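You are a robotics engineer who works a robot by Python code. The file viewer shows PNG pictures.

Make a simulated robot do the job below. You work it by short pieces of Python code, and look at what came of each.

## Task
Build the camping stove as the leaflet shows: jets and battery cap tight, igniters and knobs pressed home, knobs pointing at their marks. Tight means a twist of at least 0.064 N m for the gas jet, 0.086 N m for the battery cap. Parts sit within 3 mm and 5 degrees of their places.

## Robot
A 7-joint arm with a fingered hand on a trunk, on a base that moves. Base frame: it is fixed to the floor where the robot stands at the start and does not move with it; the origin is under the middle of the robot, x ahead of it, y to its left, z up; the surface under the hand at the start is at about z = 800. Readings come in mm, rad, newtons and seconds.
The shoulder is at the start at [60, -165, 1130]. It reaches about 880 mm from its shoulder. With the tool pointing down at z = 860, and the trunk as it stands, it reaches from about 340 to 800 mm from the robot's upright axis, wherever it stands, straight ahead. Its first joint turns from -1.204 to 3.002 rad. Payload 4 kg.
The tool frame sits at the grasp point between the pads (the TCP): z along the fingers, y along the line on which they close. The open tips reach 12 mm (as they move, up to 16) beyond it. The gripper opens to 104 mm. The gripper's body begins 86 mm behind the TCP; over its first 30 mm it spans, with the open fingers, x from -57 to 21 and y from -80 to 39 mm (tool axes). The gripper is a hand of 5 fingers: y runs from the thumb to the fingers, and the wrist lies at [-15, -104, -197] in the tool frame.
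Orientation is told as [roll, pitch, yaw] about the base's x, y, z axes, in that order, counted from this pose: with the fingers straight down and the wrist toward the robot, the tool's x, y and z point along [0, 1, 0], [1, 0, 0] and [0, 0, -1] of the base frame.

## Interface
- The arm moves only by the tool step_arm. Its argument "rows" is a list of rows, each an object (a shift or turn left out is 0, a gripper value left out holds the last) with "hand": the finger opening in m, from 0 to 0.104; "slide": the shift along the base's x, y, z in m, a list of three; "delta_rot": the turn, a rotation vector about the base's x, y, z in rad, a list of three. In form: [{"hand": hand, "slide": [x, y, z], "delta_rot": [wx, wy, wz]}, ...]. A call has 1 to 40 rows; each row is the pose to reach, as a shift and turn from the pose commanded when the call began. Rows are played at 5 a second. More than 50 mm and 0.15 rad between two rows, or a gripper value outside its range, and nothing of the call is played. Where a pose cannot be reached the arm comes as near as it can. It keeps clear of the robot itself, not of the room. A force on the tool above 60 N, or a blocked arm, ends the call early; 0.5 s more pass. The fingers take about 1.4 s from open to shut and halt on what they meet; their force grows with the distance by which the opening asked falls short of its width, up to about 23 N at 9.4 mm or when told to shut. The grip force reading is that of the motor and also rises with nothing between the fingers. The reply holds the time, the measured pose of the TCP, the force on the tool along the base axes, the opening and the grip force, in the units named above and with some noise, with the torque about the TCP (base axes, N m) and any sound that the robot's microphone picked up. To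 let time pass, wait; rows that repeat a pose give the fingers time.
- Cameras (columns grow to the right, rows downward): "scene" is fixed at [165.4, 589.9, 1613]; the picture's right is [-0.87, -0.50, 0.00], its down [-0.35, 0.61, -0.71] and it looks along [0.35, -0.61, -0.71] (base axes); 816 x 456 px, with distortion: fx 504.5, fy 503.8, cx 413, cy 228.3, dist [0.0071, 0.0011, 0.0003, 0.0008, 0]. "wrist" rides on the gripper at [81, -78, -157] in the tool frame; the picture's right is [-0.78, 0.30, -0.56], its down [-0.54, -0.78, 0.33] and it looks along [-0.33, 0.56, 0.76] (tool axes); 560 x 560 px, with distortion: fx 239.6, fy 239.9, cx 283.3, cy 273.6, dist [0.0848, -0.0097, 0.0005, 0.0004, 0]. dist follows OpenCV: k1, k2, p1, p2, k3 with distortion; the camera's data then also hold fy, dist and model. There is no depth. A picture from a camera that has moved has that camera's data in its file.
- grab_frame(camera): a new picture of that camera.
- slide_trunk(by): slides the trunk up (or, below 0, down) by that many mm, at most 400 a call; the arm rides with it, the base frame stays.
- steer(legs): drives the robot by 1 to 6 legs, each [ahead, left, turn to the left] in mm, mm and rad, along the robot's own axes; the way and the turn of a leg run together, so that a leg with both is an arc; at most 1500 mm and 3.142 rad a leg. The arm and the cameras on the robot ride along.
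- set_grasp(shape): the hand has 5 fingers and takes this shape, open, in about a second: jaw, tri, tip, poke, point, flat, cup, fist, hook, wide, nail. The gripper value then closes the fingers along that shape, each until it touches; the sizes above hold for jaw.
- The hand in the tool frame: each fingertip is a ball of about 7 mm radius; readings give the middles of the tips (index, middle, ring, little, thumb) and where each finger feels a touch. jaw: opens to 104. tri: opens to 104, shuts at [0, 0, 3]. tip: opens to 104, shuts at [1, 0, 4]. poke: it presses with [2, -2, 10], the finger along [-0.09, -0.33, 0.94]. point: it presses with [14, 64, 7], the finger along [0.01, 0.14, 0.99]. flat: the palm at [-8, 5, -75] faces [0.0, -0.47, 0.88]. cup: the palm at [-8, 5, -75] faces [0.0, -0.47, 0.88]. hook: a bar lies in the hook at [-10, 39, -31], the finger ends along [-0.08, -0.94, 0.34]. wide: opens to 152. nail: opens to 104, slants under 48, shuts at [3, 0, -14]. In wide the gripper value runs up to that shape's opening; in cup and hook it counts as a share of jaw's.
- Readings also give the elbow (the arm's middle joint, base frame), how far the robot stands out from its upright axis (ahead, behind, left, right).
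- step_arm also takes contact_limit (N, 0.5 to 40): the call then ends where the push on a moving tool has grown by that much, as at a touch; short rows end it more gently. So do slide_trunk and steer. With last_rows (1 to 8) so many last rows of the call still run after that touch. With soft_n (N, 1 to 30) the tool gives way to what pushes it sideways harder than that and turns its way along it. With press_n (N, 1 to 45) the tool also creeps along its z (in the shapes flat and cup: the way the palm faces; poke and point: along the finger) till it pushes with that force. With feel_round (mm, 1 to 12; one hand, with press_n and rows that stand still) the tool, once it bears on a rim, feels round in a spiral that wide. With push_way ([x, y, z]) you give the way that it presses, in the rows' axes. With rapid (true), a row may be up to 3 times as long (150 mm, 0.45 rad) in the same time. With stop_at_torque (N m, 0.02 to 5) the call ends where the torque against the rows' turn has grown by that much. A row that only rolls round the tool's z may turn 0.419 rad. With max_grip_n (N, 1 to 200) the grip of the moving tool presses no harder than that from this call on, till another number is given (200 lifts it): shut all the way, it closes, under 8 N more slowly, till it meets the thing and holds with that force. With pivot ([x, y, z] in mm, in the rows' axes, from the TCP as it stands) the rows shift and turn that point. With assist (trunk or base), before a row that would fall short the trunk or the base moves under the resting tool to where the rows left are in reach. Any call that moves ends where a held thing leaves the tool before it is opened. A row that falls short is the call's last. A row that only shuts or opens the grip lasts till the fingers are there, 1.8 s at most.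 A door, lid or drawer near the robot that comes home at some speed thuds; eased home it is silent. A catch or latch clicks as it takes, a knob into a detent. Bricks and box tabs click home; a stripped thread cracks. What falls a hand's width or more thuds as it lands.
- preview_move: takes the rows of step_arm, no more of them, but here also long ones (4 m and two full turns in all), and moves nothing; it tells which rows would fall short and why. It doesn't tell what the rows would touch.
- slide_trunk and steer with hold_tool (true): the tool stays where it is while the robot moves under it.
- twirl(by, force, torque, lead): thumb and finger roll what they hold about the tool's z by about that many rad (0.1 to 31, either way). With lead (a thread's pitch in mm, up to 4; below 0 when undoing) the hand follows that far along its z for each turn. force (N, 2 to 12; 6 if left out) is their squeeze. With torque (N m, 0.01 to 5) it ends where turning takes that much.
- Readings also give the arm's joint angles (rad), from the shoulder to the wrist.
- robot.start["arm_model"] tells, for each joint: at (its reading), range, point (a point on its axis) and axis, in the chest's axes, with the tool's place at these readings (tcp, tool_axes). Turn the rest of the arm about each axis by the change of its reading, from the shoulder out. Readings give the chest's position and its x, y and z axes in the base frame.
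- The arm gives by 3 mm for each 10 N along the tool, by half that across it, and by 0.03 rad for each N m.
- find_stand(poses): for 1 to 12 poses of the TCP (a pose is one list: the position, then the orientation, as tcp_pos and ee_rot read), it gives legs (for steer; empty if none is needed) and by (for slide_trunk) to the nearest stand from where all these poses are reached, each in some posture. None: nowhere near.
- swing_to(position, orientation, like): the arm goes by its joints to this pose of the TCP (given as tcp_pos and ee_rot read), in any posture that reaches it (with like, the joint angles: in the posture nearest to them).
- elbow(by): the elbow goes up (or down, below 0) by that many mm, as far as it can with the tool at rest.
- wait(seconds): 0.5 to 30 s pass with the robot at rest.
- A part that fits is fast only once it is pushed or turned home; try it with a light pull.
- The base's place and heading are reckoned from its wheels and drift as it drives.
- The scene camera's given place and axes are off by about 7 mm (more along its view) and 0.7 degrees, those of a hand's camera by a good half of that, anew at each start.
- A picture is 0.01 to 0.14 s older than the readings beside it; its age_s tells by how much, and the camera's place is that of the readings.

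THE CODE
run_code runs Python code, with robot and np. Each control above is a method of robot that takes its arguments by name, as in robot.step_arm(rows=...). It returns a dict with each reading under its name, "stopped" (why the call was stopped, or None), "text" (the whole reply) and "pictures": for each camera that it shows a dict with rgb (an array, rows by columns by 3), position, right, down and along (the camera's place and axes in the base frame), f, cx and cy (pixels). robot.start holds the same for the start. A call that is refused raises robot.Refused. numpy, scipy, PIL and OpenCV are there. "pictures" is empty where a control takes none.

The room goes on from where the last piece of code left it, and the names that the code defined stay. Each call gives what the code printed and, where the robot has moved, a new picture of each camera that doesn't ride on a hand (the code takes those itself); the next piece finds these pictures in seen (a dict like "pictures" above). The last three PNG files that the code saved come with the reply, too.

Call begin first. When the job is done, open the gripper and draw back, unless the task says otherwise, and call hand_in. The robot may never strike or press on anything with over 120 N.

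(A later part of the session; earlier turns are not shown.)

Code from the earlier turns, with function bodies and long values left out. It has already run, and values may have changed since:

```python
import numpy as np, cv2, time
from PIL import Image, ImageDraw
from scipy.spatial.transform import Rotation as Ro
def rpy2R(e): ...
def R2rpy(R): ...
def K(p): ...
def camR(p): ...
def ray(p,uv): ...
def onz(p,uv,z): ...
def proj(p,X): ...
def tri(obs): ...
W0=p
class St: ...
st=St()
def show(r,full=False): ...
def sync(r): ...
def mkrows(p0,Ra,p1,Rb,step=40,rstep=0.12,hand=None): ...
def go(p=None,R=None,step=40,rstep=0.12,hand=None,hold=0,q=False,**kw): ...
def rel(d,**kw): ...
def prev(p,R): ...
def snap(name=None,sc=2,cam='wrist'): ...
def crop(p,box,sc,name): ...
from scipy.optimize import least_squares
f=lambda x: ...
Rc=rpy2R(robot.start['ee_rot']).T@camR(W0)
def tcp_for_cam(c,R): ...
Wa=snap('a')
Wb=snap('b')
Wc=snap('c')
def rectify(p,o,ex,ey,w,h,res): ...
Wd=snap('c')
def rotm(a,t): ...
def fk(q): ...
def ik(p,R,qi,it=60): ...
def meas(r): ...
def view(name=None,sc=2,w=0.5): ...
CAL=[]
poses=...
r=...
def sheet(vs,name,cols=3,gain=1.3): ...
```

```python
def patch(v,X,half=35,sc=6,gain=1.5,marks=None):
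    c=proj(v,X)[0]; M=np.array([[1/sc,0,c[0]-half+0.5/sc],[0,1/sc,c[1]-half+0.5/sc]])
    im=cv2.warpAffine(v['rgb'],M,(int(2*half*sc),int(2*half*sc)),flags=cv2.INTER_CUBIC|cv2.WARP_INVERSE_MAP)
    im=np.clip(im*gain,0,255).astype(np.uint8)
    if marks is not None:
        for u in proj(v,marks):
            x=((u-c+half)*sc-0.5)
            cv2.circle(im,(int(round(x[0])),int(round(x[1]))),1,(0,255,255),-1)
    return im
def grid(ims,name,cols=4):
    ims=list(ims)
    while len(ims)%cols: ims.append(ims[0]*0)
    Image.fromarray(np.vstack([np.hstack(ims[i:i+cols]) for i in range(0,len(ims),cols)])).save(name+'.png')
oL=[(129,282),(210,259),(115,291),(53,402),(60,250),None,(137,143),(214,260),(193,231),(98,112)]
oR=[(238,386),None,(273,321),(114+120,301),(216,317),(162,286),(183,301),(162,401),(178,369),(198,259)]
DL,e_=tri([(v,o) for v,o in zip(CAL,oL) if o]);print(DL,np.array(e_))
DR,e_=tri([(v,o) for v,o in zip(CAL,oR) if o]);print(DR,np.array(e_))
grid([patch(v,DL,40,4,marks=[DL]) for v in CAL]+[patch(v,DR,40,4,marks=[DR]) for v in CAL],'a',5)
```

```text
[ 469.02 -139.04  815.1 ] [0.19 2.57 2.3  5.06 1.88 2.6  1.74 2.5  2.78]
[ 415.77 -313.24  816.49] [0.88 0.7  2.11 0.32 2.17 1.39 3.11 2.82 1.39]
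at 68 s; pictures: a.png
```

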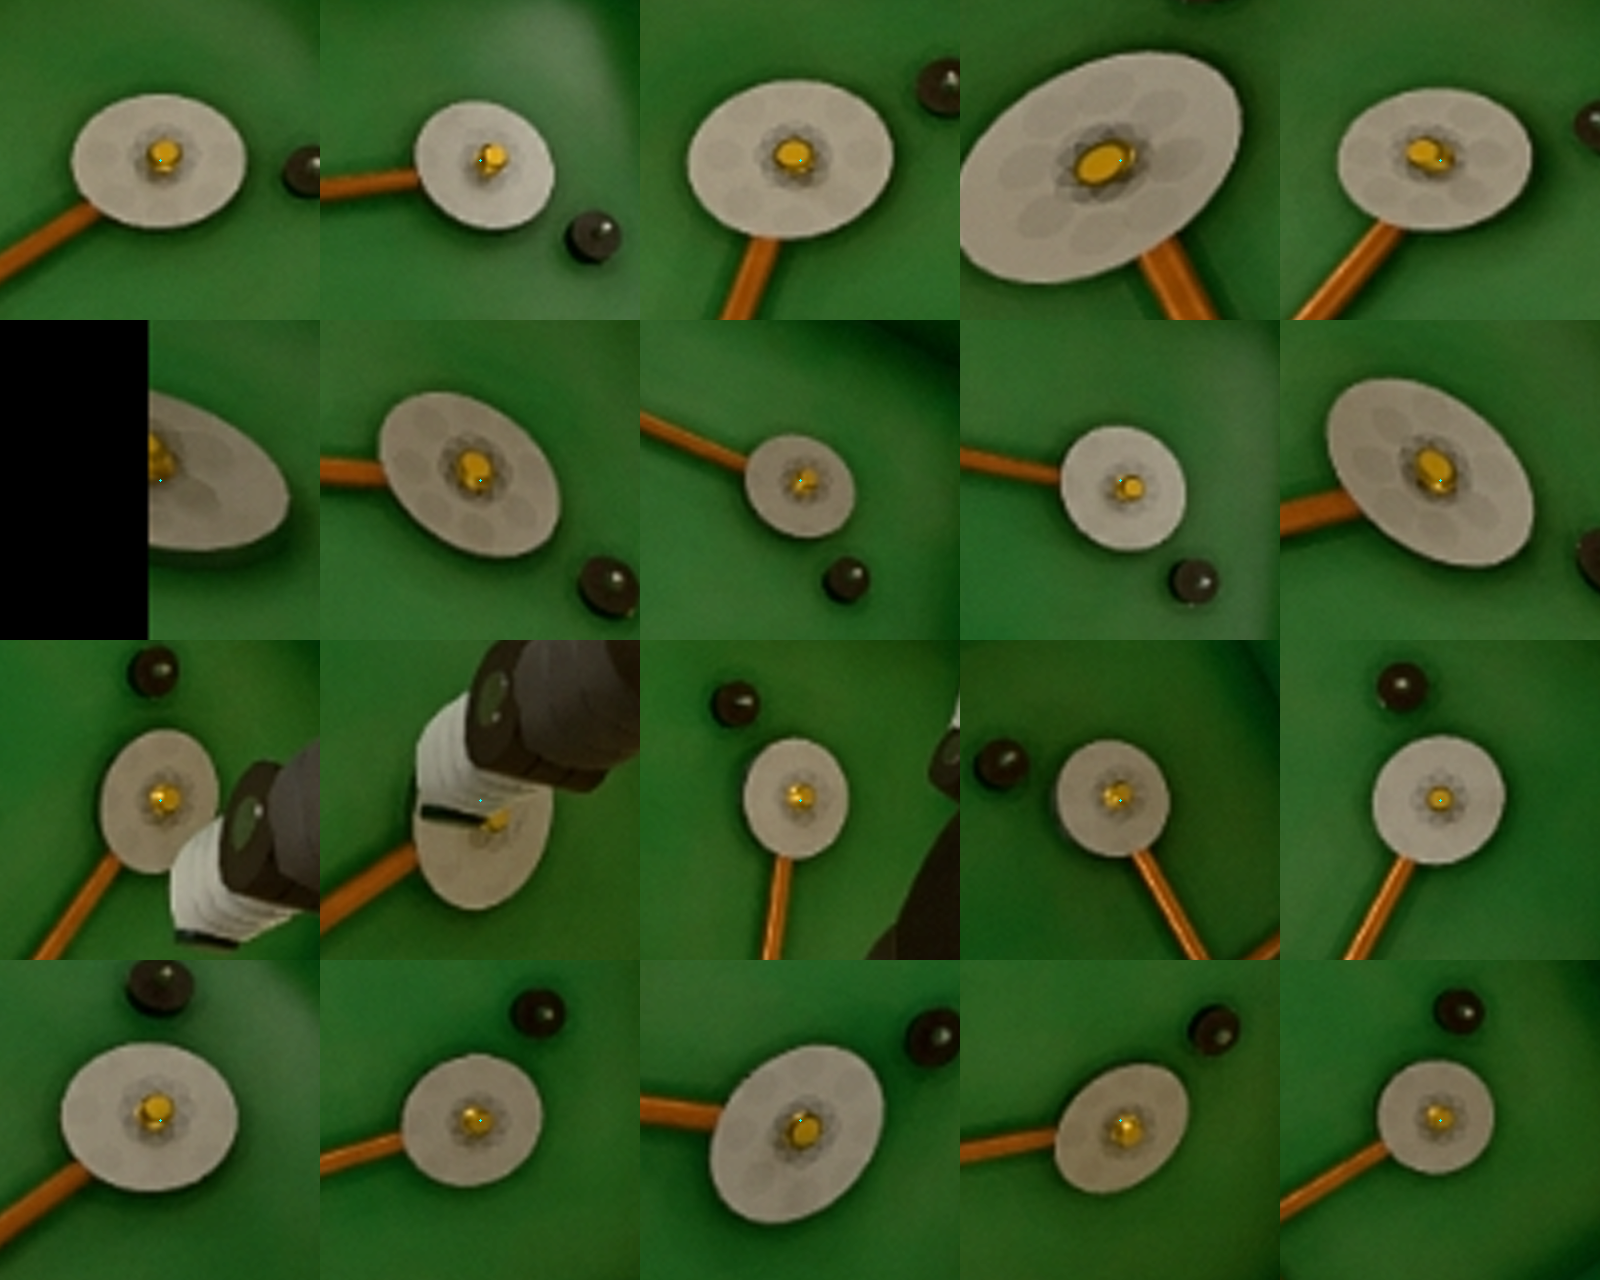

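```python
from scipy.ndimage import map_coordinates, gaussian_filter, gaussian_filter1d
def circ(c,r,n=48,a0=0,a1=2*np.pi):
    a=np.linspace(a0,a1,n,endpoint=False); return np.array(c,float)+r*np.c_[np.cos(a),np.sin(a),0*a]
def edges(v,c,r,ch,sign=-1,w=6,n=48,minG=4):
    P=proj(v,circ(c,r,n)); N=proj(v,circ(c,r+.5,n))-P
    T=np.roll(P,-1,0)-np.roll(P,1,0); N2=np.c_[T[:,1],-T[:,0]]; N2/=np.linalg.norm(N2,axis=1)[:,None]; N=N2*np.sign((N*N2).sum(1))[:,None]
    s=np.arange(-w,w+.01,0.1); out=[]
    for p_,n_ in zip(P,N):
        xy=p_+s[:,None]*n_
        if xy.min()<1 or xy[:,0].max()>ch.shape[1]-2 or xy[:,1].max()>ch.shape[0]-2: continue
        g=gaussian_filter1d(map_coordinates(ch,[xy[:,1],xy[:,0]],order=1),5,order=1)*10*sign
        i=np.argmax(g)
        if g[i]>minG and 3<i<len(s)-4: out.append(xy[i])
    return np.array(out)
def rays(p,uv):
    x=cv2.undistortPointsIter(np.array(uv,float)[:,None],K(p),np.array(p['dist'],float),None,None,(3,50,1e-8))[:,0]
    return np.c_[x,np.ones(len(x))]
OBS=[]
for i,v in enumerate(CAL):
    ch=v['rgb'][...,2].astype(float)
    for j,(o,D) in enumerate(((oL[i],DL),(oR[i],DR))):
        if o is None or (i==0 and j==1): continue
        c=onz(v,o,815); E=edges(v,c,20,ch); OBS.append((i,j,rays(v,E)))
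def campose(v,x):
    Rn=camR(v); return np.array(v['position'])+Rn@x[:3], Rn@Ro.from_rotvec(x[3:6]).as_matrix()
def res(x):
    out=[]
    for i,j,d in OBS:
        o,Rr=campose(CAL[i],x); D=d@Rr.T; c=x[6+3*j:9+3*j]
        X=o+D*((c[2]-o[2])/D[:,2])[:,None]
        out.append(np.linalg.norm(X[:,:2]-c[:2],axis=1)-x[12])
    return np.concatenate(out)
s=least_squares(res,np.r_[np.zeros(6),DL,DR,20],loss='soft_l1',f_scale=0.3,x_scale=np.r_[1,1,1,.003,.003,.003,np.ones(7)])
print(s.x[:3],s.x[3:6]*1000,s.x[6:],np.median(np.abs(s.fun)))
def fitc(X,r=None):
    c0=X[:,:2].mean(0)
    f=lambda y: np.linalg.norm(X[:,:2]-y[:2],axis=1)-(y[2] if r is None else r)
    s=least_squares(f,np.r_[c0,np.linalg.norm(X[:,:2]-c0,axis=1).mean()],loss='soft_l1',f_scale=0.2); return s.x,np.median(np.abs(s.fun))
for i,j,d in OBS:
    o,Rr=campose(CAL[i],s.x); D=d@Rr.T; c=s.x[6+3*j:9+3*j]; X=o+D*((c[2]-o[2])/D[:,2])[:,None]
    y,m=fitc(X); print(i,j,len(X),y-np.r_[c[:2],0],round(m,2))
```

```text
[ 1.78 -0.81  5.32] [-2.8  -4.78  6.96] [ 470.9  -141.85  817.68  417.65 -313.06  817.79   19.92] 0.339985410654295
0 0 48 [ 0.5   0.47 19.94] 0.07
1 0 48 [ 0.17 -0.43 19.99] 0.09
2 0 48 [-0.31  0.61 19.98] 0.09
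2 1 48 [ 0.04  1.21 19.87] 0.11
3 0 48 [-0.24  0.06 20.  ] 0.05
3 1 48 [ 0.16 -0.21 19.93] 0.09
4 0 48 [-0.   -1.17 19.93] 0.08
4 1 48 [-0.14 -1.04 19.81] 0.1
5 1 48 [ 0.45  0.15 19.97] 0.08
6 0 48 [-0.45  0.89 19.94] 0.08
6 1 48 [-1.03  0.89 19.86] 0.12
7 0 48 [-0.39 -0.01 19.81] 0.08
7 1 48 [-0.17  0.07 19.88] 0.06
8 0 48 [ 1.05 -0.66 19.91] 0.1
8 1 48 [ 0.38 -0.66 19.91] 0.09
9 0 48 [ 0.09 -0.06 19.9 ] 0.09
9 1 48 [-0.13  0.07 19.84] 0.12
at 68 s; pictures: none, as the robot has not moved
```

```python
XC=s.x[:6].copy(); DL=s.x[6:9].copy(); DR=s.x[9:12].copy()
def fix(p):
    if 'raw' not in p: p['raw']={k:np.array(p[k]) for k in('position','right','down','along')}
    o,Rr=campose(p['raw'],XC); p['position']=o; p['right'],p['down'],p['along']=Rr.T; return p
for v in CAL+[W0,Wa,Wb,Wc,Wd]: fix(v)
def view(name=None,sc=2,w=0.5):
    r=robot.wait(seconds=w); st.last=r
    p=fix(snap(name,sc)); p['tcp'],p['R']=meas(r); p['r']={k:v for k,v in r.items() if k not in('pictures',)}
    return p
TCt=np.mean([v['R'].T@(v['position']-v['tcp']) for v in CAL],0); RCt=Ro.from_matrix([v['R'].T@camR(v) for v in CAL]).mean().as_matrix()
print(TCt,RCt*100,np.std([v['R'].T@(v['position']-v['tcp']) for v in CAL],0))
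def t2w(v,X): return np.atleast_2d(X)@v['R'].T+v['tcp']
v=CAL[0]; tips=t2w(v,v['r']['fingertips'])
J1,e_=tri([(CAL[4],(298,452)),(CAL[5],(199,509)),(CAL[6],(113,486)),(CAL[9],(196,387)),(CAL[2],(358,410))]);print(J1,e_)
grid([patch(v,tips[0],40,5,2,marks=tips),patch(v,tips[4],40,5,2,marks=tips)]+[patch(CAL[i],J1,25,8,marks=[J1]) for i in (2,4,5,6,9)],'a',4)
```

```text
[  78.24  -74.48 -153.46] [[-78.1  -52.89 -33.2 ]
 [ 29.36 -78.02  55.24]
 [-55.12  33.4   76.46]] [0.9  0.79 0.58]
[ 266.16 -444.03  806.48] [0.6902072926682813, 1.0927420091915248, 2.6433101700513353, 0.26118647293487773, 0.5050522605708525]
at 68 s; pictures: a.png
```

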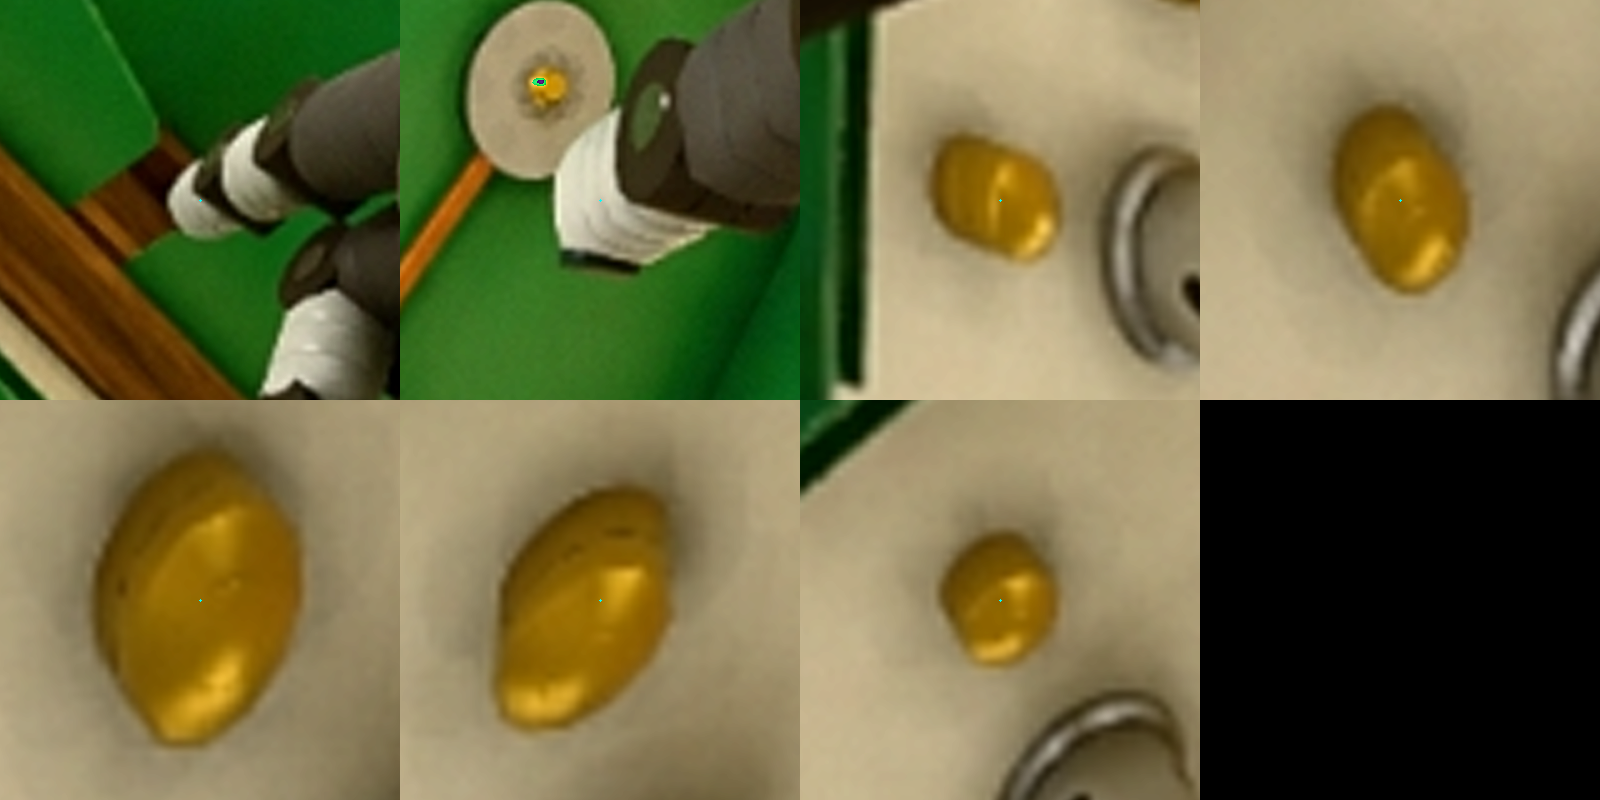

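```python
for v in CAL:
    print(v['R'].T@(v['raw']['position']-v['tcp']), 1000*Ro.from_matrix(v['R'].T@camR(v)@RCt.T).as_rotvec(), v['r']['time'])
def campose2(v,x):
    return v['tcp']+v['R']@(TCt+x[:3]), v['R']@RCt@Ro.from_rotvec(x[3:6]).as_matrix()
def res2(x):
    out=[]
    for i,j,d in OBS:
        o,Rr=campose2(CAL[i],x); D=d@Rr.T; c=x[6+3*j:9+3*j]
        X=o+D*((c[2]-o[2])/D[:,2])[:,None]
        out.append(np.linalg.norm(X[:,:2]-c[:2],axis=1)-x[12])
    return np.concatenate(out)
s2=least_squares(res2,np.r_[np.zeros(6),DL,DR,20],loss='soft_l1',f_scale=0.3,x_scale=np.r_[1,1,1,.003,.003,.003,np.ones(7)])
print(s2.x[:3],s2.x[3:6]*1000,s2.x[6:],np.median(np.abs(s2.fun)))
for i,j,d in OBS:
    o,Rr=campose2(CAL[i],s2.x); D=d@Rr.T; c=s2.x[6+3*j:9+3*j]; X=o+D*((c[2]-o[2])/D[:,2])[:,None]
    y,m=fitc(X); print(i,j,len(X),y-np.r_[c[:2],0],round(m,2))
```

```text
[  81.05  -77.42 -156.75] [-0.66  1.07  1.35] 32.3
[  79.74  -79.91 -156.06] [-0.81 -0.19  3.1 ] 35.9
[  82.22  -78.6  -155.37] [ 0.13 -0.96 -1.82] 40.6
[  80.76  -77.78 -156.87] [ 1.45 -1.45 -1.91] 44.3
[  80.89  -79.23 -155.26] [-0.27 -0.42 -0.15] 48.6
[  80.83  -79.02 -157.12] [-1.52  2.63  2.34] 52.2
[  82.63  -78.36 -156.45] [-0.07  1.22  2.51] 55.9
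[  81.5   -79.66 -156.04] [-0.96 -0.53 -2.59] 59.7
[  79.76  -78.2  -156.13] [-0.52 -0.16  0.96] 63.5
[  80.31  -77.79 -156.45] [ 3.23 -1.21 -3.8 ] 67.4
[-1.22 -1.12  2.2 ] [ 6.54 -1.12 -0.07] [ 470.59 -141.77  816.53  417.83 -313.43  815.28   19.93] 0.4497168908144431
0 0 48 [-0.83  0.01 19.88] 0.07
1 0 48 [ 0.53  1.62 19.98] 0.1
2 0 48 [-0.64 -0.47 20.01] 0.09
2 1 48 [-0.56 -0.16 19.95] 0.11
3 0 48 [ 0.13  0.1  19.88] 0.05
3 1 48 [ 0.47  0.24 19.96] 0.11
4 0 48 [ 0.91 -0.61 20.  ] 0.09
4 1 48 [ 0.51 -0.49 19.89] 0.1
5 1 48 [ 0.21  0.07 19.96] 0.09
6 0 48 [-0.64 -0.75 19.99] 0.07
6 1 48 [-0.6  -1.   19.91] 0.12
7 0 48 [ 0.71  0.51 19.81] 0.09
7 1 48 [ 0.84  1.1  19.9 ] 0.05
8 0 48 [-0.35 -0.36 19.88] 0.1
8 1 48 [-0.51 -0.24 19.89] 0.08
9 0 48 [ 0.54  0.47 19.98] 0.1
9 1 48 [-0.16  0.5  19.9 ] 0.13
at 68 s; pictures: none, as the robot has not moved
```

```python
go([420,-313,900],rpy2R([0,0,0]),hand=40)
def disc(v,c,z=817.0,r=20):
    ch=v['rgb'][...,2].astype(float); c=np.r_[c[:2],z]
    for k in range(2):
        E=edges(v,c,r,ch,w=5 if k==0 else 2.5); D=rays(v,E)@camR(v).T; o=v['position']; X=o+D*((z-o[2])/D[:,2])[:,None]
        y,m=fitc(X,r); c=np.r_[y[:2],z]
    return c,len(X),m
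TS=[]
for d in ([0,0,0],[0,0,0],[1,0,0],[1,0,0],[1,0,0],[-1,0,0],[-1,0,0],[0,1,0],[0,1,0],[0,-1,0],[0,-1,0],[0,0,-10]):
    rel(d,q=True); v=view(); TS.append(v)
    c,n_,m=disc(v,DR)
    v2=dict(v); o,Rr=campose2(v,s2.x); v2['position']=o; v2['right'],v2['down'],v2['along']=Rr.T
    c2,_,_=disc(v2,DR)
    print(st.p,v['tcp'],v['r']['ee_rot'],v['raw']['position'],c[:2],c2[:2],proj(v,c)[0],n_)
Image.fromarray(v['rgb']).resize((1120,1120),Image.LANCZOS).save('a.png')
```

```text
t=71.8 pos=[420.6, -313.2, 900.7] rot=[0.006, 0.003, 0.005] F=[-0.1, -0.5, 0.8] T=[0.03, 0.01, 0.0] w=37.8 gf=0.0 stop=None joints allow a turn about the tool's z of: [2.094, -0.349]
[ 420. -313.  900.] [ 420.7 -313.4  901.1] [0.005, 0.003, 0.004] [ 341.7 -233.7 1058.2] [ 417.38 -313.84] [ 417.56 -313.07] [236.14 337.02] 48
[ 420. -313.  900.] [ 420.8 -313.4  901.1] [0.005, 0.003, 0.004] [ 341.8 -233.7 1058.2] [ 417.44 -313.81] [ 417.65 -313.02] [236.1  337.02] 48
[ 421. -313.  900.] [ 420.7 -313.3  901.1] [0.005, 0.003, 0.004] [ 341.8 -233.6 1058.2] [ 417.48 -313.75] [ 417.6  -312.95] [236.15 337.01] 48
[ 422. -313.  900.] [ 420.7 -313.3  901.1] [0.005, 0.003, 0.004] [ 341.8 -233.7 1058.2] [ 417.45 -313.84] [ 417.56 -312.92] [236.14 337.03] 48
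[ 423. -313.  900.] [ 421.7 -312.6  900.8] [0.005, 0.003, 0.004] [ 343.6 -233.  1057.6] [ 417.49 -313.48] [ 417.28 -312.74] [236.12 338.39] 48
[ 422. -313.  900.] [ 421.1 -312.   901.2] [0.005, 0.003, 0.004] [ 342.3 -231.  1057.6] [ 417.27 -311.41] [ 417.69 -312.25] [236.45 337.56] 48
[ 421. -313.  900.] [ 419.5 -312.9  899.8] [0.005, 0.003, 0.004] [ 341.4 -232.6 1057.8] [ 417.71 -313.54] [ 416.74 -313.08] [237.27 336.76] 48
[ 421. -312.  900.] [ 421.  -312.4  899.9] [0.005, 0.003, 0.004] [ 341.9 -232.  1056.9] [ 417.96 -313.75] [ 418.49 -313.56] [238.11 336.92] 48
[ 421. -311.  900.] [ 420.5 -311.   900.4] [0.005, 0.003, 0.004] [ 341.  -230.2 1057.8] [ 416.31 -313.18] [ 417.24 -313.46] [238.67 338.25] 48
[ 421. -312.  900.] [ 420.3 -310.5  900.7] [0.005, 0.003, 0.004] [ 340.6 -231.3 1057.5] [ 416.96 -313.4 ] [ 417.51 -312.15] [238.1  337.53] 48
[ 421. -313.  900.] [ 419.6 -311.9  899.9] [0.005, 0.003, 0.004] [ 340.9 -232.2 1057.1] [ 417.28 -313.92] [ 417.15 -312.83] [237.95 336.81] 48
[ 421. -313.  890.] [ 419.7 -311.6  889.6] [0.005, 0.003, 0.004] [ 341.1 -231.6 1047.8] [ 417.86 -312.95] [ 417.17 -312.09] [241.86 335.22] 48
at 83 s; pictures: scene, a.png
```

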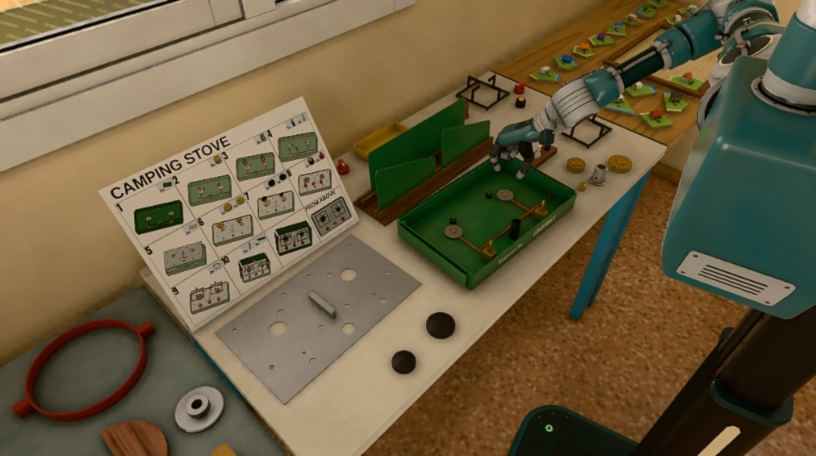

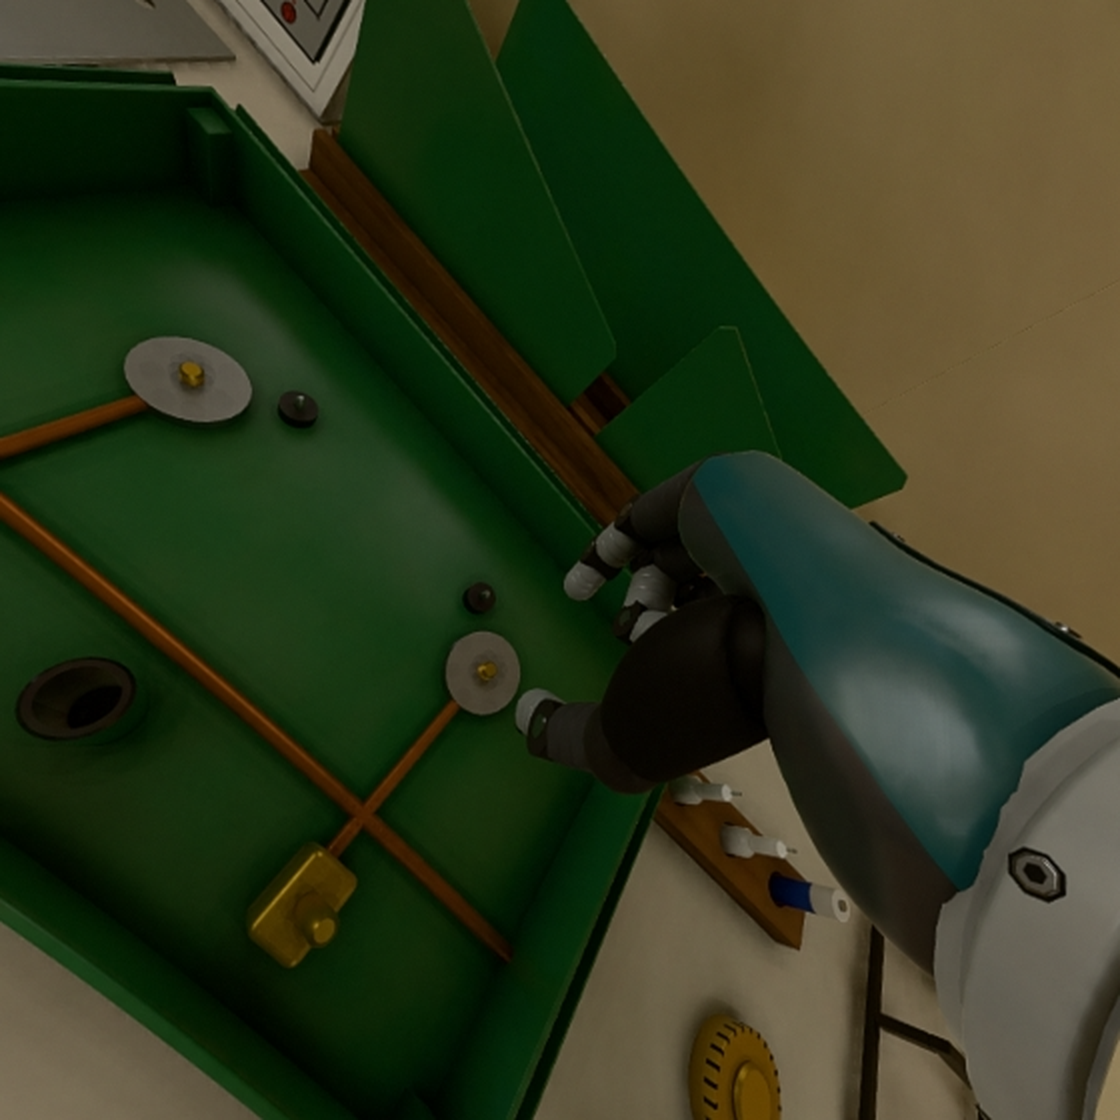

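```python
ALL=CAL+[TS[0]]+TS[4:]
TCn=np.mean([v['R'].T@(v['raw']['position']-v['tcp']) for v in ALL],0); RCn=Ro.from_matrix([v['R'].T@camR(v['raw']) for v in CAL+[TS[0]]]).mean().as_matrix()
print(TCn)
def toolpose(v):
    Rb=camR(v['raw'])@RCn.T; Rm=Ro.from_matrix([Rb,v['R']]).mean().as_matrix()
    return (v['tcp']+v['raw']['position']-Rm@TCn)/2, Rm
BV=CAL+[TS[0],TS[-1]]
OBS=[o for o in OBS if o[0]<10]
for i in (10,11):
    for j,D in enumerate((DL,DR)):
        c,_,_=disc(BV[i],D); OBS.append((i,j,rays(BV[i],edges(BV[i],c,20,BV[i]['rgb'][...,2].astype(float),w=2.5))))
TP=[toolpose(v) for v in BV]
def res3(x):
    out=[]; dv=x[12:].reshape(-1,6)
    for i,j,d in OBS:
        p_,R_=TP[i]; p_=p_+dv[i,:3]; R_=Ro.from_rotvec(dv[i,3:]).as_matrix()@R_
        o=p_+R_@x[:3]; Rr=R_@RCn@Ro.from_rotvec(x[3:6]).as_matrix(); D=d@Rr.T; c=x[6+2*j:8+2*j]
        X=o+D*((x[10]-o[2])/D[:,2])[:,None]
        out.append((np.linalg.norm(X[:,:2]-c,axis=1)-x[11])/0.25)
    out.append((dv/np.r_[[0.45]*3,[0.0015]*3]).ravel())
    out.append((x[:3]-TCn)/4); out.append(x[3:6]/0.007)
    return np.concatenate(out)
x0=np.r_[TCt,np.zeros(3),DL[:2],DR[:2],817,20,np.zeros(6*len(BV))]
s3=least_squares(res3,x0,x_scale=np.r_[1,1,1,.003,.003,.003,np.ones(6),np.tile([1,1,1,.003,.003,.003],len(BV))])
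cov=np.linalg.inv(s3.jac.T@s3.jac); sd=np.sqrt(np.diag(cov))
print(s3.x[:3],s3.x[3:6]*1000,s3.x[6:12]); print(sd[:3],sd[3:6]*1000,sd[6:12])
dv=s3.x[12:].reshape(-1,6);print(dv[:,:3].std(0),dv[:,3:].std(0)*1000)
TCt=s3.x[:3].copy(); RCt=RCn@Ro.from_rotvec(s3.x[3:6]).as_matrix(); DL=np.r_[s3.x[6:8],s3.x[10]];DR=np.r_[s3.x[8:10],s3.x[10]]
print(np.linalg.norm(DL-DR),np.arctan2(*(DL-DR)[[0,1]]))
def setpose(v,p_,R_):
    v['p']=p_; v['Rt']=R_; v['position']=p_+R_@TCt; v['right'],v['down'],v['along']=(R_@RCt).T; return v
def fix(p):
    if 'raw' not in p: p['raw']={k:np.array(p[k]) for k in('position','right','down','along')}
    return setpose(p,*toolpose(p))
for v in CAL+TS: fix(v)
def view(name=None,sc=2,w=0.5):
    r=robot.wait(seconds=w); st.last=r
    p=snap(name,sc); p['tcp'],p['R']=meas(r); p['r']={k:v for k,v in r.items() if k not in('pictures',)}
    return fix(p)
def t2w(v,X): return np.atleast_2d(X)@v['Rt'].T+v['p']
def w2t(v,X): return (np.array(X)-v['p'])@v['Rt']
print(TS[-1]['r']['fingertips'])
```

```text
[  81.07  -78.79 -156.4 ]
[  80.25  -75.15 -153.2 ] [-2.96  0.72  2.95] [ 470.7  -141.58  417.67 -313.06  817.28   19.93]
[0.42 0.48 0.84] [1.64 1.2  1.96] [0.4  0.37 0.29 0.3  0.8  0.05]
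[0.22 0.37 0.29] [0.7  0.45 0.78]
179.49817714002143 0.29992076239331605
[[-0.1, 26.9, 2.9], [-8.6, -3.6, -47.3], [-25.3, -7.1, -55.4], [-35.4, -8.4, -61.8], [0.8, -28.0, 3.6]]
at 83 s; pictures: none, as the robot has not moved
```

```python
go([400,-340,930]);print(st.last['joint angles'])
go([280,-450,900],rpy2R([0,0,0.3]));print(st.last['joint angles'],st.last['elbow'])
V1=view('a')
go([300,-500,910],rpy2R([0,0,-0.5]));print(st.last['joint angles'],st.last['elbow'])
V2=view('b')
```

```text
t=83.8 pos=[397.8, -340.5, 931.4] rot=[0.006, 0.001, 0.004] F=[0.3, -0.9, -0.2] T=[-0.03, 0.01, 0.0] w=41.2 gf=0.0 stop=None joints allow a turn about the tool's z of: [2.094, -0.175]
[0.834, 1.648, -1.407, 2.206, 0.614, -0.646, 1.07]
t=85.7 pos=[277.6, -450.5, 899.7] rot=[0.005, -0.002, 0.299] F=[-0.2, -0.1, -0.8] T=[-0.03, 0.0, -0.03] w=41.2 gf=0.0 stop=None joints allow a turn about the tool's z of: [0.0, -4.887]
[0.405, 1.946, -1.438, 1.995, 0.696, 0.159, 0.67] [23.2, -486.0, 1373.4]
t=88.1 pos=[297.9, -499.3, 910.3] rot=[0.007, 0.002, -0.501] F=[-0.1, 0.0, -0.3] T=[0.03, 0.02, -0.01] w=41.2 gf=0.1 stop=None joints allow a turn about the tool's z of: [2.094, -0.349]
[1.442, 2.019, -2.058, 2.098, 0.599, -0.599, 1.141] [-73.5, -477.0, 1278.3]
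at 89 s; pictures: scene, a.png, b.png
```

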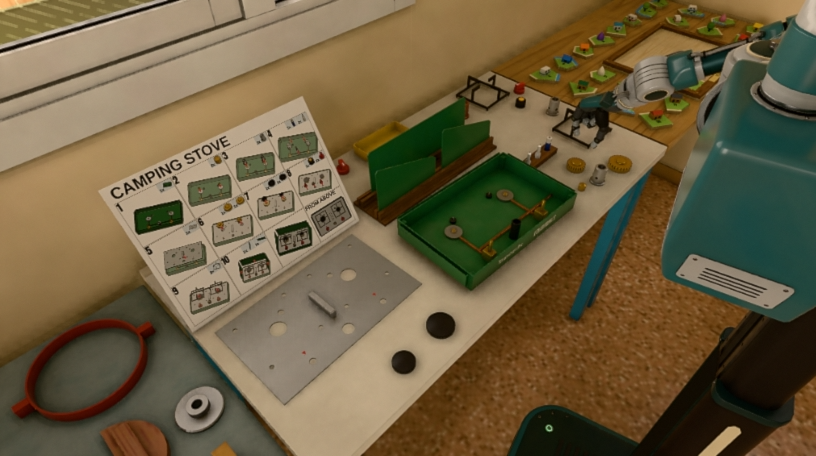

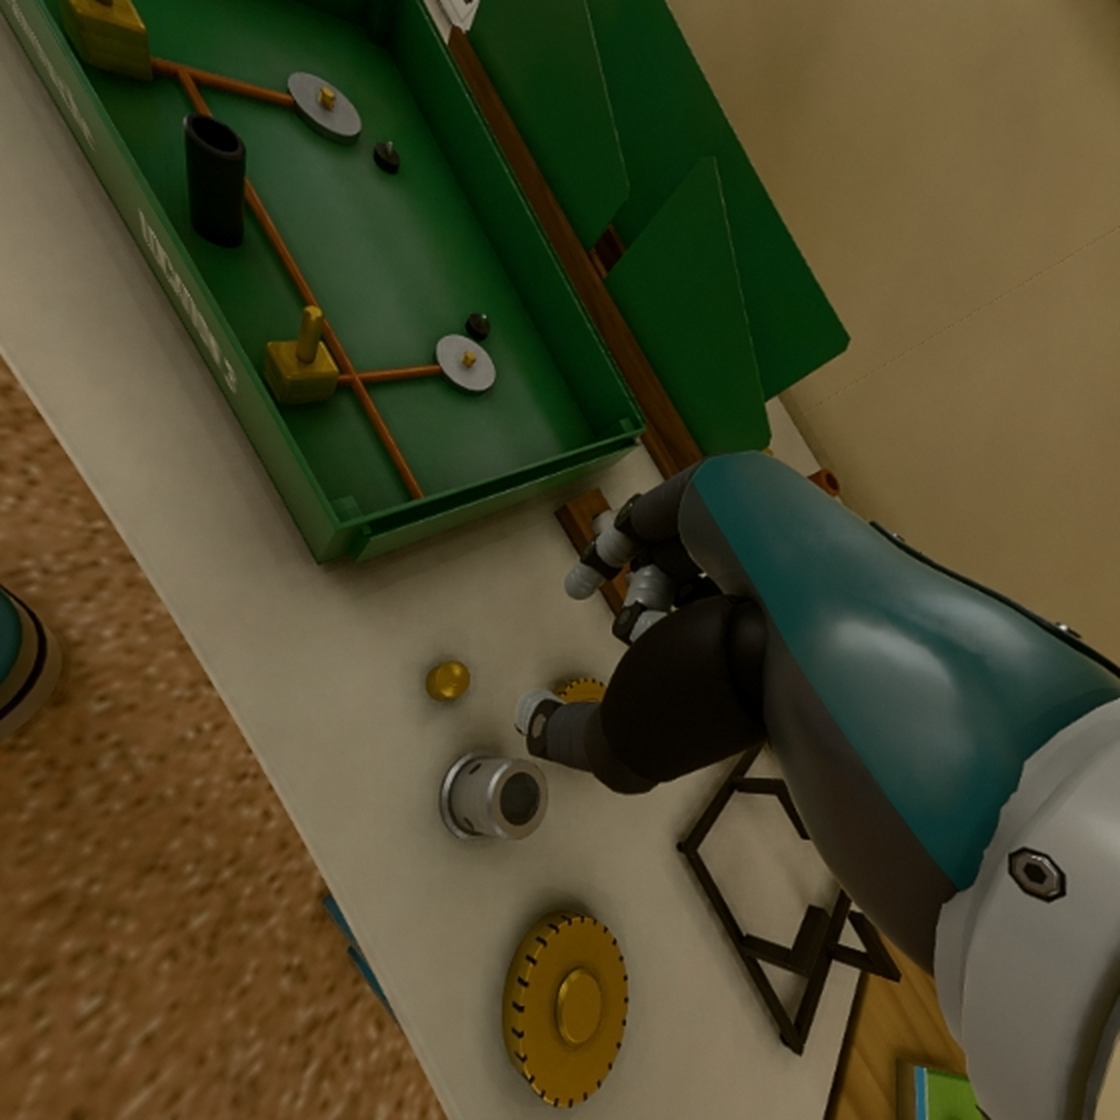

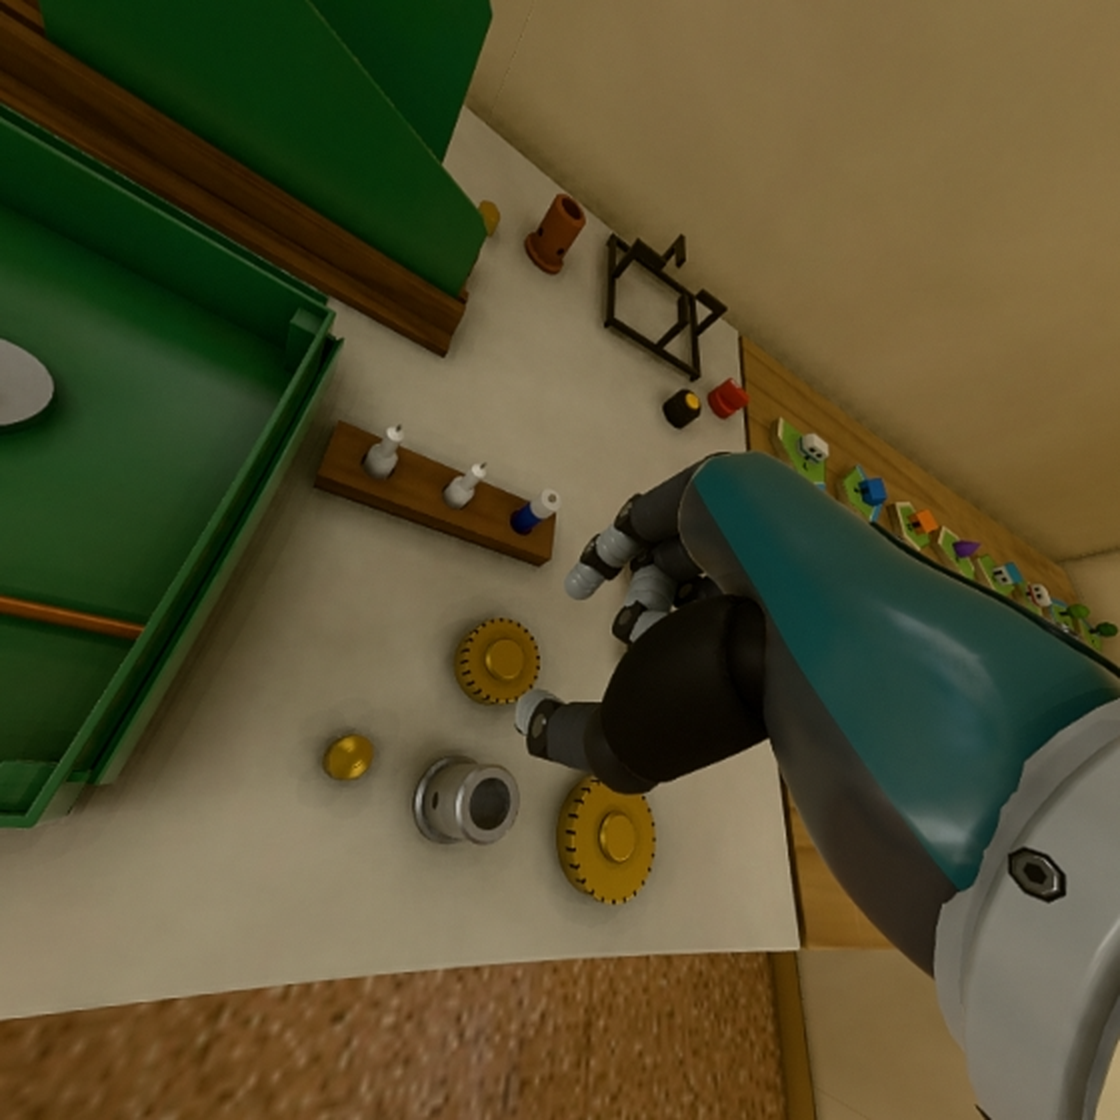

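```python
def hullpts(v,c,prof,Rr=None,n=72):
    X=np.vstack([circ([0,0,z],r,n) for r,z in prof])
    if Rr is not None: X=X@Rr.T
    P=proj(v,X+np.array(c,float)); idx=cv2.convexHull(P.astype(np.float32),returnPoints=False)[:,0]
    return P[idx]
def resamp(H,n=60):
    Hc=np.vstack([H,H[:1]]); s=np.r_[0,np.cumsum(np.linalg.norm(np.diff(Hc,axis=0),axis=1))]
    t=np.linspace(0,s[-1],n,endpoint=False); P=np.c_[np.interp(t,s,Hc[:,0]),np.interp(t,s,Hc[:,1])]
    T=np.roll(P,-1,0)-np.roll(P,1,0); N=np.c_[T[:,1],-T[:,0]]; N/=np.linalg.norm(N,axis=1)[:,None]
    N*=np.sign(((P-P.mean(0))*N).sum(1))[:,None]; return P,N
def edgepts(ch,P,N,sign,w,minG):
    s=np.arange(-w,w+.01,0.1); out=[]
    for p_,n_ in zip(P,N):
        xy=p_+s[:,None]*n_
        if xy.min()<1 or xy[:,0].max()>ch.shape[1]-2 or xy[:,1].max()>ch.shape[0]-2: continue
        g=gaussian_filter1d(map_coordinates(ch,[xy[:,1],xy[:,0]],order=1),5,order=1,mode='nearest')*10
        g=np.abs(g) if sign==0 else g*sign
        i=np.argmax(g)
        if g[i]>minG and 2<i<len(s)-3: out.append(xy[i])
    return np.array(out).reshape(-1,2)
def sdist(H,E):
    A=H;B=np.roll(H,-1,0);T=B-A;L=np.linalg.norm(T,axis=1);ok=L>1e-6;A=A[ok];T=T[ok]/L[ok,None];N=np.c_[T[:,1],-T[:,0]]
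    N*=np.sign(((A-H.mean(0))*N).sum(1))[:,None]
    return (np.einsum('ij,kj->ik',E,N)-(A*N).sum(1)).max(1)
def chan(v,k):
    a=v['rgb'].astype(float)
    return {'b':a[...,2],'g':a[...,1],'r':a[...,0],'l':a.mean(2),'rb':a[...,0]-a[...,2],'rg':a[...,0]-a[...,1],'sat':100*(a[...,0]-a[...,2])/(a[...,0]+a[...,2]+10)}[k]
def fitrev(vs,model,x0,k='b',sign=1,ws=(4,2,1.5),minG=3,keep=None,name=None,half=30,sc=6,gain=1.5):
    x=np.array(x0,float)
    for w in ws:
        Es=[]
        for v in vs:
            P,N=resamp(hullpts(v,*model(x)))
            if keep is not None: m=keep(v,P,N);P=P[m];N=N[m]
            Es.append(edgepts(chan(v,k),P,N,sign,w,minG))
        f=lambda y: np.concatenate([sdist(hullpts(v,*model(y)),E) for v,E in zip(vs,Es) if len(E)])
        s=least_squares(f,x,loss='cauchy',f_scale=0.4,diff_step=None,x_scale=1.0); x=s.x
    if name:
        ims=[]
        for v,E in zip(vs,Es):
            H=hullpts(v,*model(x)); ims.append(drawp(v,(H.max(0)+H.min(0))/2,half,sc,[(resamp(H,50)[0],(0,255,255)),(E,(255,0,0))],gain))
        grid(ims,name,min(4,len(ims)))
    return x,float(np.median(np.abs(s.fun))),len(s.fun)
def drawp(v,c,half,sc,sets=(),gain=1.5):
    c=np.array(c,float);M=np.array([[1/sc,0,c[0]-half+0.5/sc],[0,1/sc,c[1]-half+0.5/sc]])
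    im=cv2.warpAffine(v['rgb'],M,(int(2*half*sc),int(2*half*sc)),flags=cv2.INTER_CUBIC|cv2.WARP_INVERSE_MAP)
    im=np.clip(255*(im/255.*gain)**0.85,0,255).astype(np.uint8)
    for U,col in sets:
        for u in U:
            x=((u-c+half)*sc-0.5)
            if np.all(np.abs(x)<1e5): cv2.circle(im,(int(round(x[0])),int(round(x[1]))),1,col,-1)
    return im
mj=lambda x: ([x[0],x[1],0],[(x[4],x[2]),(x[4],x[3])])
print(fitrev([V1,V2]+[CAL[i] for i in (2,4,5,6,9)],mj,[266,-444,800,814,8],'sat',-1,name='a',half=22,sc=9))
```

```text
(array([ 266.75, -444.05,  800.38,  814.76,    8.76]), 0.2816621125645895, 420)
at 89 s; pictures: a.png
```

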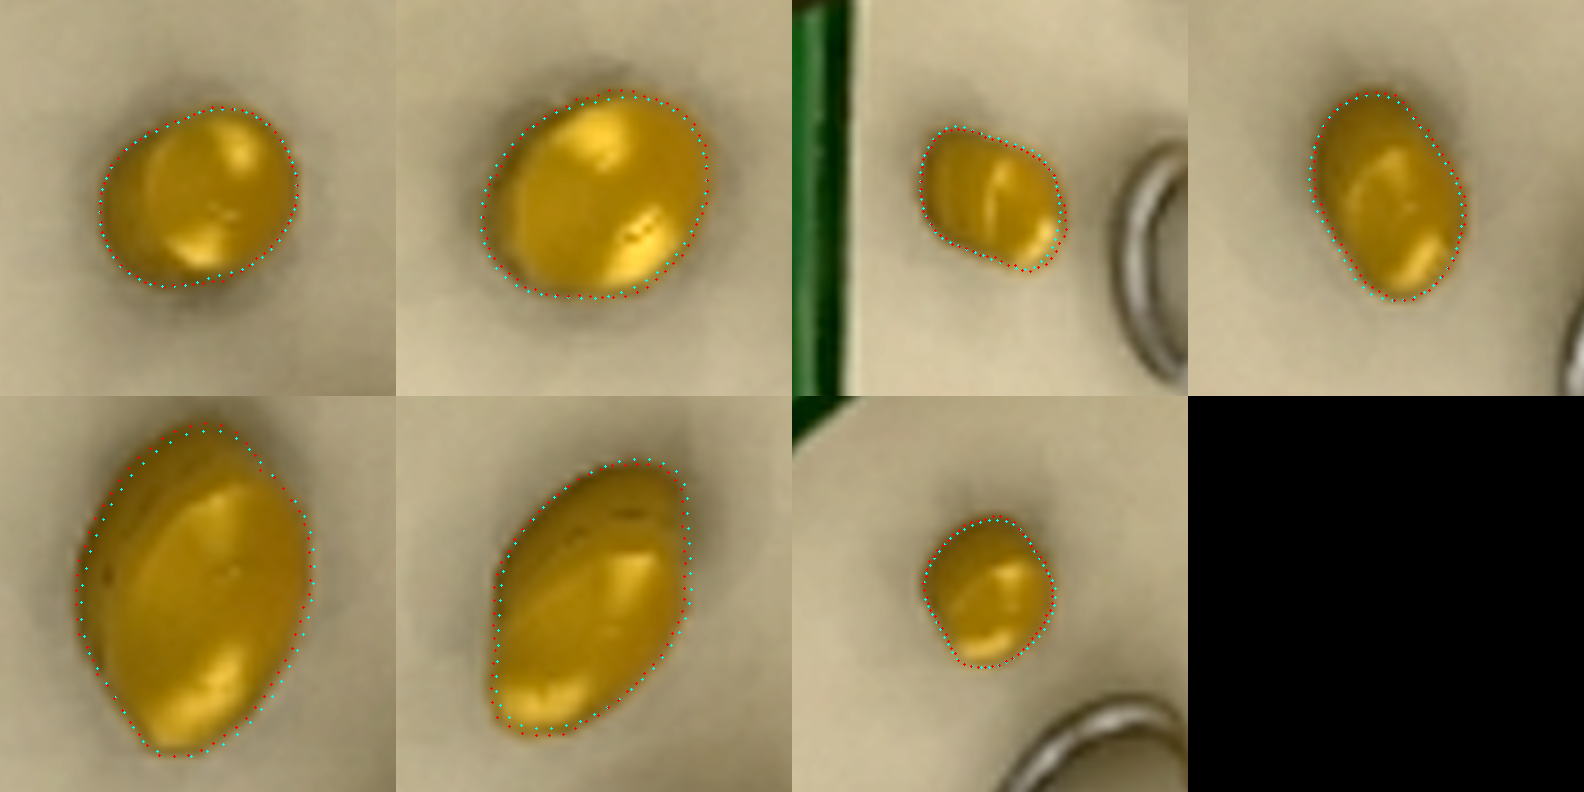

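```python
def nudge(d=(0,0,0),w=(0,0,0),hold=1,**kw):
    row={'slide':(np.array(d,float)/1000).tolist(),'delta_rot':list(map(float,w))}
    r=robot.step_arm(rows=[row]*(1+hold),**kw); st.last=r
    if r['stopped']: show(r); sync(r)
    return r
def rerr(R,v): return Ro.from_matrix(R@v['Rt'].T).as_rotvec()
def settle(n=1):
    for i in range(n):
        v=view(); e=st.p-v['p']; w=rerr(st.R,v)
        nudge(e,w if np.linalg.norm(w)>0.003 else (0,0,0))
    return e,w
go([266.7,-444,880],rpy2R([0,0,0.2]),hand=34)
print(settle())
go([266.7,-444,840],step=15)
v=view(); V3=v
mj2=lambda x: ([x[0],x[1],0],[(8.7,800.2),(8.7,814.8)])
x,m,n_=fitrev([v],mj2,[266.7,-444],'sat',-1,name='a',half=60,sc=7);print(x,m,v['p'],R2rpy(v['Rt'])*1000,w2t(v,[x[0],x[1],808]),v['r']['fingertips'],v['r']['joint angles'])
```

```text
t=90.1 pos=[266.7, -444.1, 879.1] rot=[0.001, 0.001, 0.203] F=[0.0, 0.7, -0.4] T=[0.02, 0.0, 0.01] w=33.8 gf=0.1 stop=None joints allow a turn about the tool's z of: [0.0, -4.887]
(array([ 1.05, -0.41,  0.78]), array([-0., -0., -0.]))
t=92.2 pos=[266.8, -444.5, 841.3] rot=[0.003, 0.001, 0.2] F=[-0.8, -1.2, -0.2] T=[-0.01, -0.01, -0.01] w=33.8 gf=0.1 stop=None joints allow a turn about the tool's z of: [0.0, 0.0]
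[ 266.85 -444.09] 0.12882019717189053 [ 267.04 -443.74  841.82] [  3.26   1.18 200.6 ] [-0.42 -0.21 33.82] [[-0.5, 24.5, 4.9], [-8.6, -3.6, -47.3], [-25.3, -7.1, -55.4], [-37.2, -8.3, -62.2], [0.3, -24.5, 3.4]] [1.114, 1.871, -2.086, 1.957, 0.684, -0.005, 0.579]
at 93 s; pictures: scene, a.png
```

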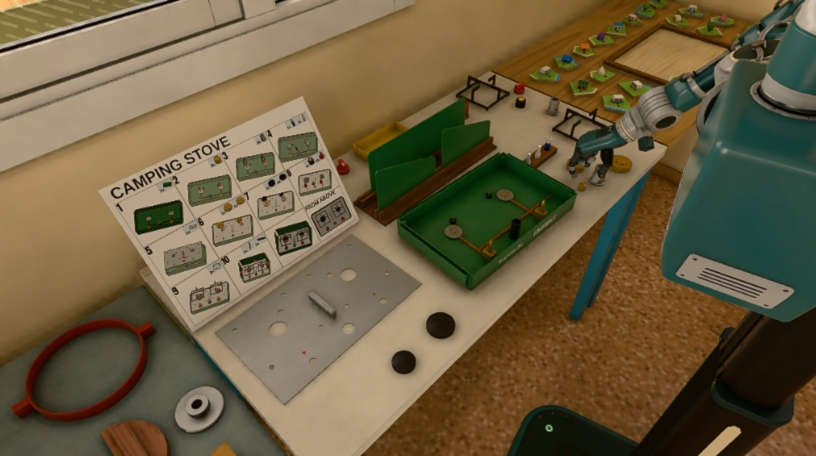

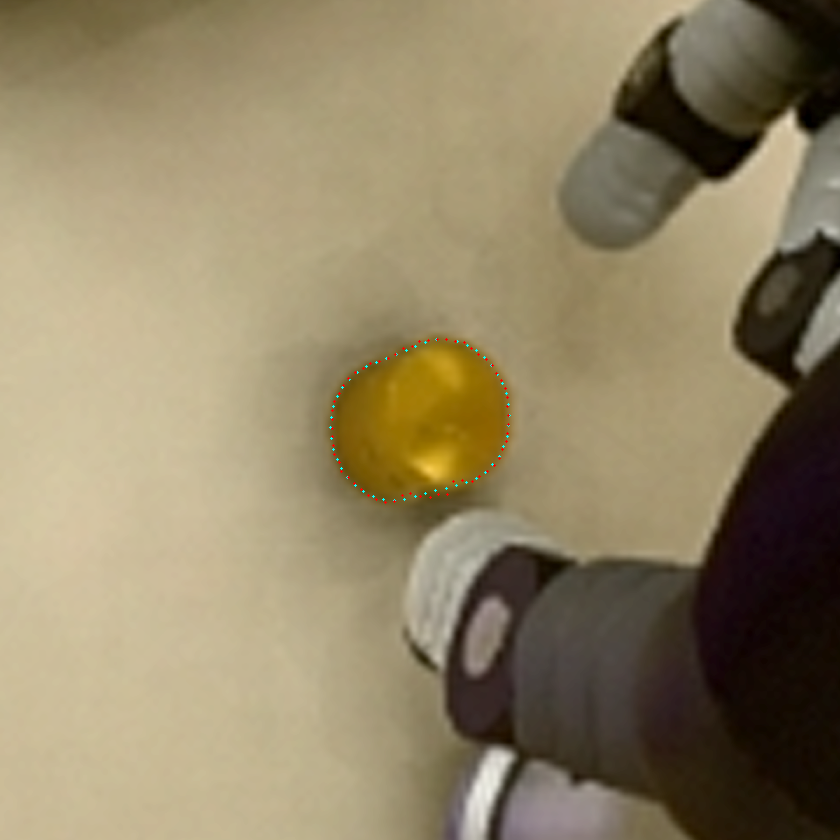

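```python
go([266.7,-444,818],step=12,contact_limit=3)
r=go([266.7,-444,806],step=1.5,contact_limit=2)
print(r['text'])
v=view(); x,m,n_=fitrev([v],mj2,[266.7,-444],'sat',-1,name='a',half=60,sc=7);print(x,m,v['p'],w2t(v,[x[0],x[1],808]),v['r']['fingertips'],v['r']['ft_force'])
```

```text
t=94.1 pos=[265.9, -443.5, 818.9] rot=[0.003, 0.001, 0.2] F=[-1.0, 0.1, -0.3] T=[0.0, -0.02, -0.01] w=33.8 gf=0.0 stop=None joints allow a turn about the tool's z of: [0.175, 0.0]
t=95.8 pos=[266.7, -443.5, 812.3] rot=[0.003, 0.001, 0.2] F=[-0.1, 1.4, 0.4] T=[0.01, -0.02, 0.04] w=34.5 gf=0.1 stop=stopped in row 6: the force on the tool changed by as much as was asked; the commanded pose now lies on the row's line, as far along as the tool got touch: [[3.2, 25.8, 11.9], -, -, -, -] | joints allow a turn about the tool's z of: [0.175, 0.0] | stopped in row 6: the force on the tool changed by as much as was asked; the commanded pose now lies on the row's line, as far along as the tool got
time: 95.8
tcp_pos: [266.7, -443.5, 812.3]
ee_rot: [0.003, 0.001, 0.2]
ft_force: [-0.1, 1.4, 0.4]
torque: [0.01, -0.02, 0.04]
width: 34.5
gripper_force: 0.1
shape: tip
fingertips: [[-0.5, 24.5, 4.9], [-8.6, -3.6, -47.3], [-25.3, -7.1, -55.4], [-37.2, -8.3, -62.2], [0.3, -24.5, 3.4]]
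touch: [[3.2, 25.8, 11.9], -, -, -, -]
joint angles: [1.405, 1.847, -2.381, 1.89, 0.661, -0.007, 0.548]
elbow: [-19.3, -497.1, 1270.9]
joints allow a turn about the tool's z of: [0.175, 0.0]
trunk travel left (down, up): [-767.0, 143.0]
robot x, y, heading: [-4.8, 0.6, -0.001]
stands out: [314.0, 240.0, 240.0, 563.0]
chest position: [0.9, -5.5, 1271.8]
chest axes: [[1.0, 0.0, -0.0001], [0.0, 1.0, 0.004], [0.0001, -0.004, 1.0]]
stopped in row 6: the force on the tool changed by as much as was asked; the commanded pose now lies on the row's line, as far along as the tool got
[ 267.25 -443.22] 0.36907577298788397 [ 266.82 -443.1   812.4 ] [-0.22  0.4   4.4 ] [[-0.5, 24.5, 4.9], [-8.6, -3.6, -47.3], [-25.3, -7.1, -55.4], [-37.2, -8.3, -62.2], [0.3, -24.5, 3.4]] [-1.5, 0.2, 3.2]
at 96 s; pictures: scene, a.png
```

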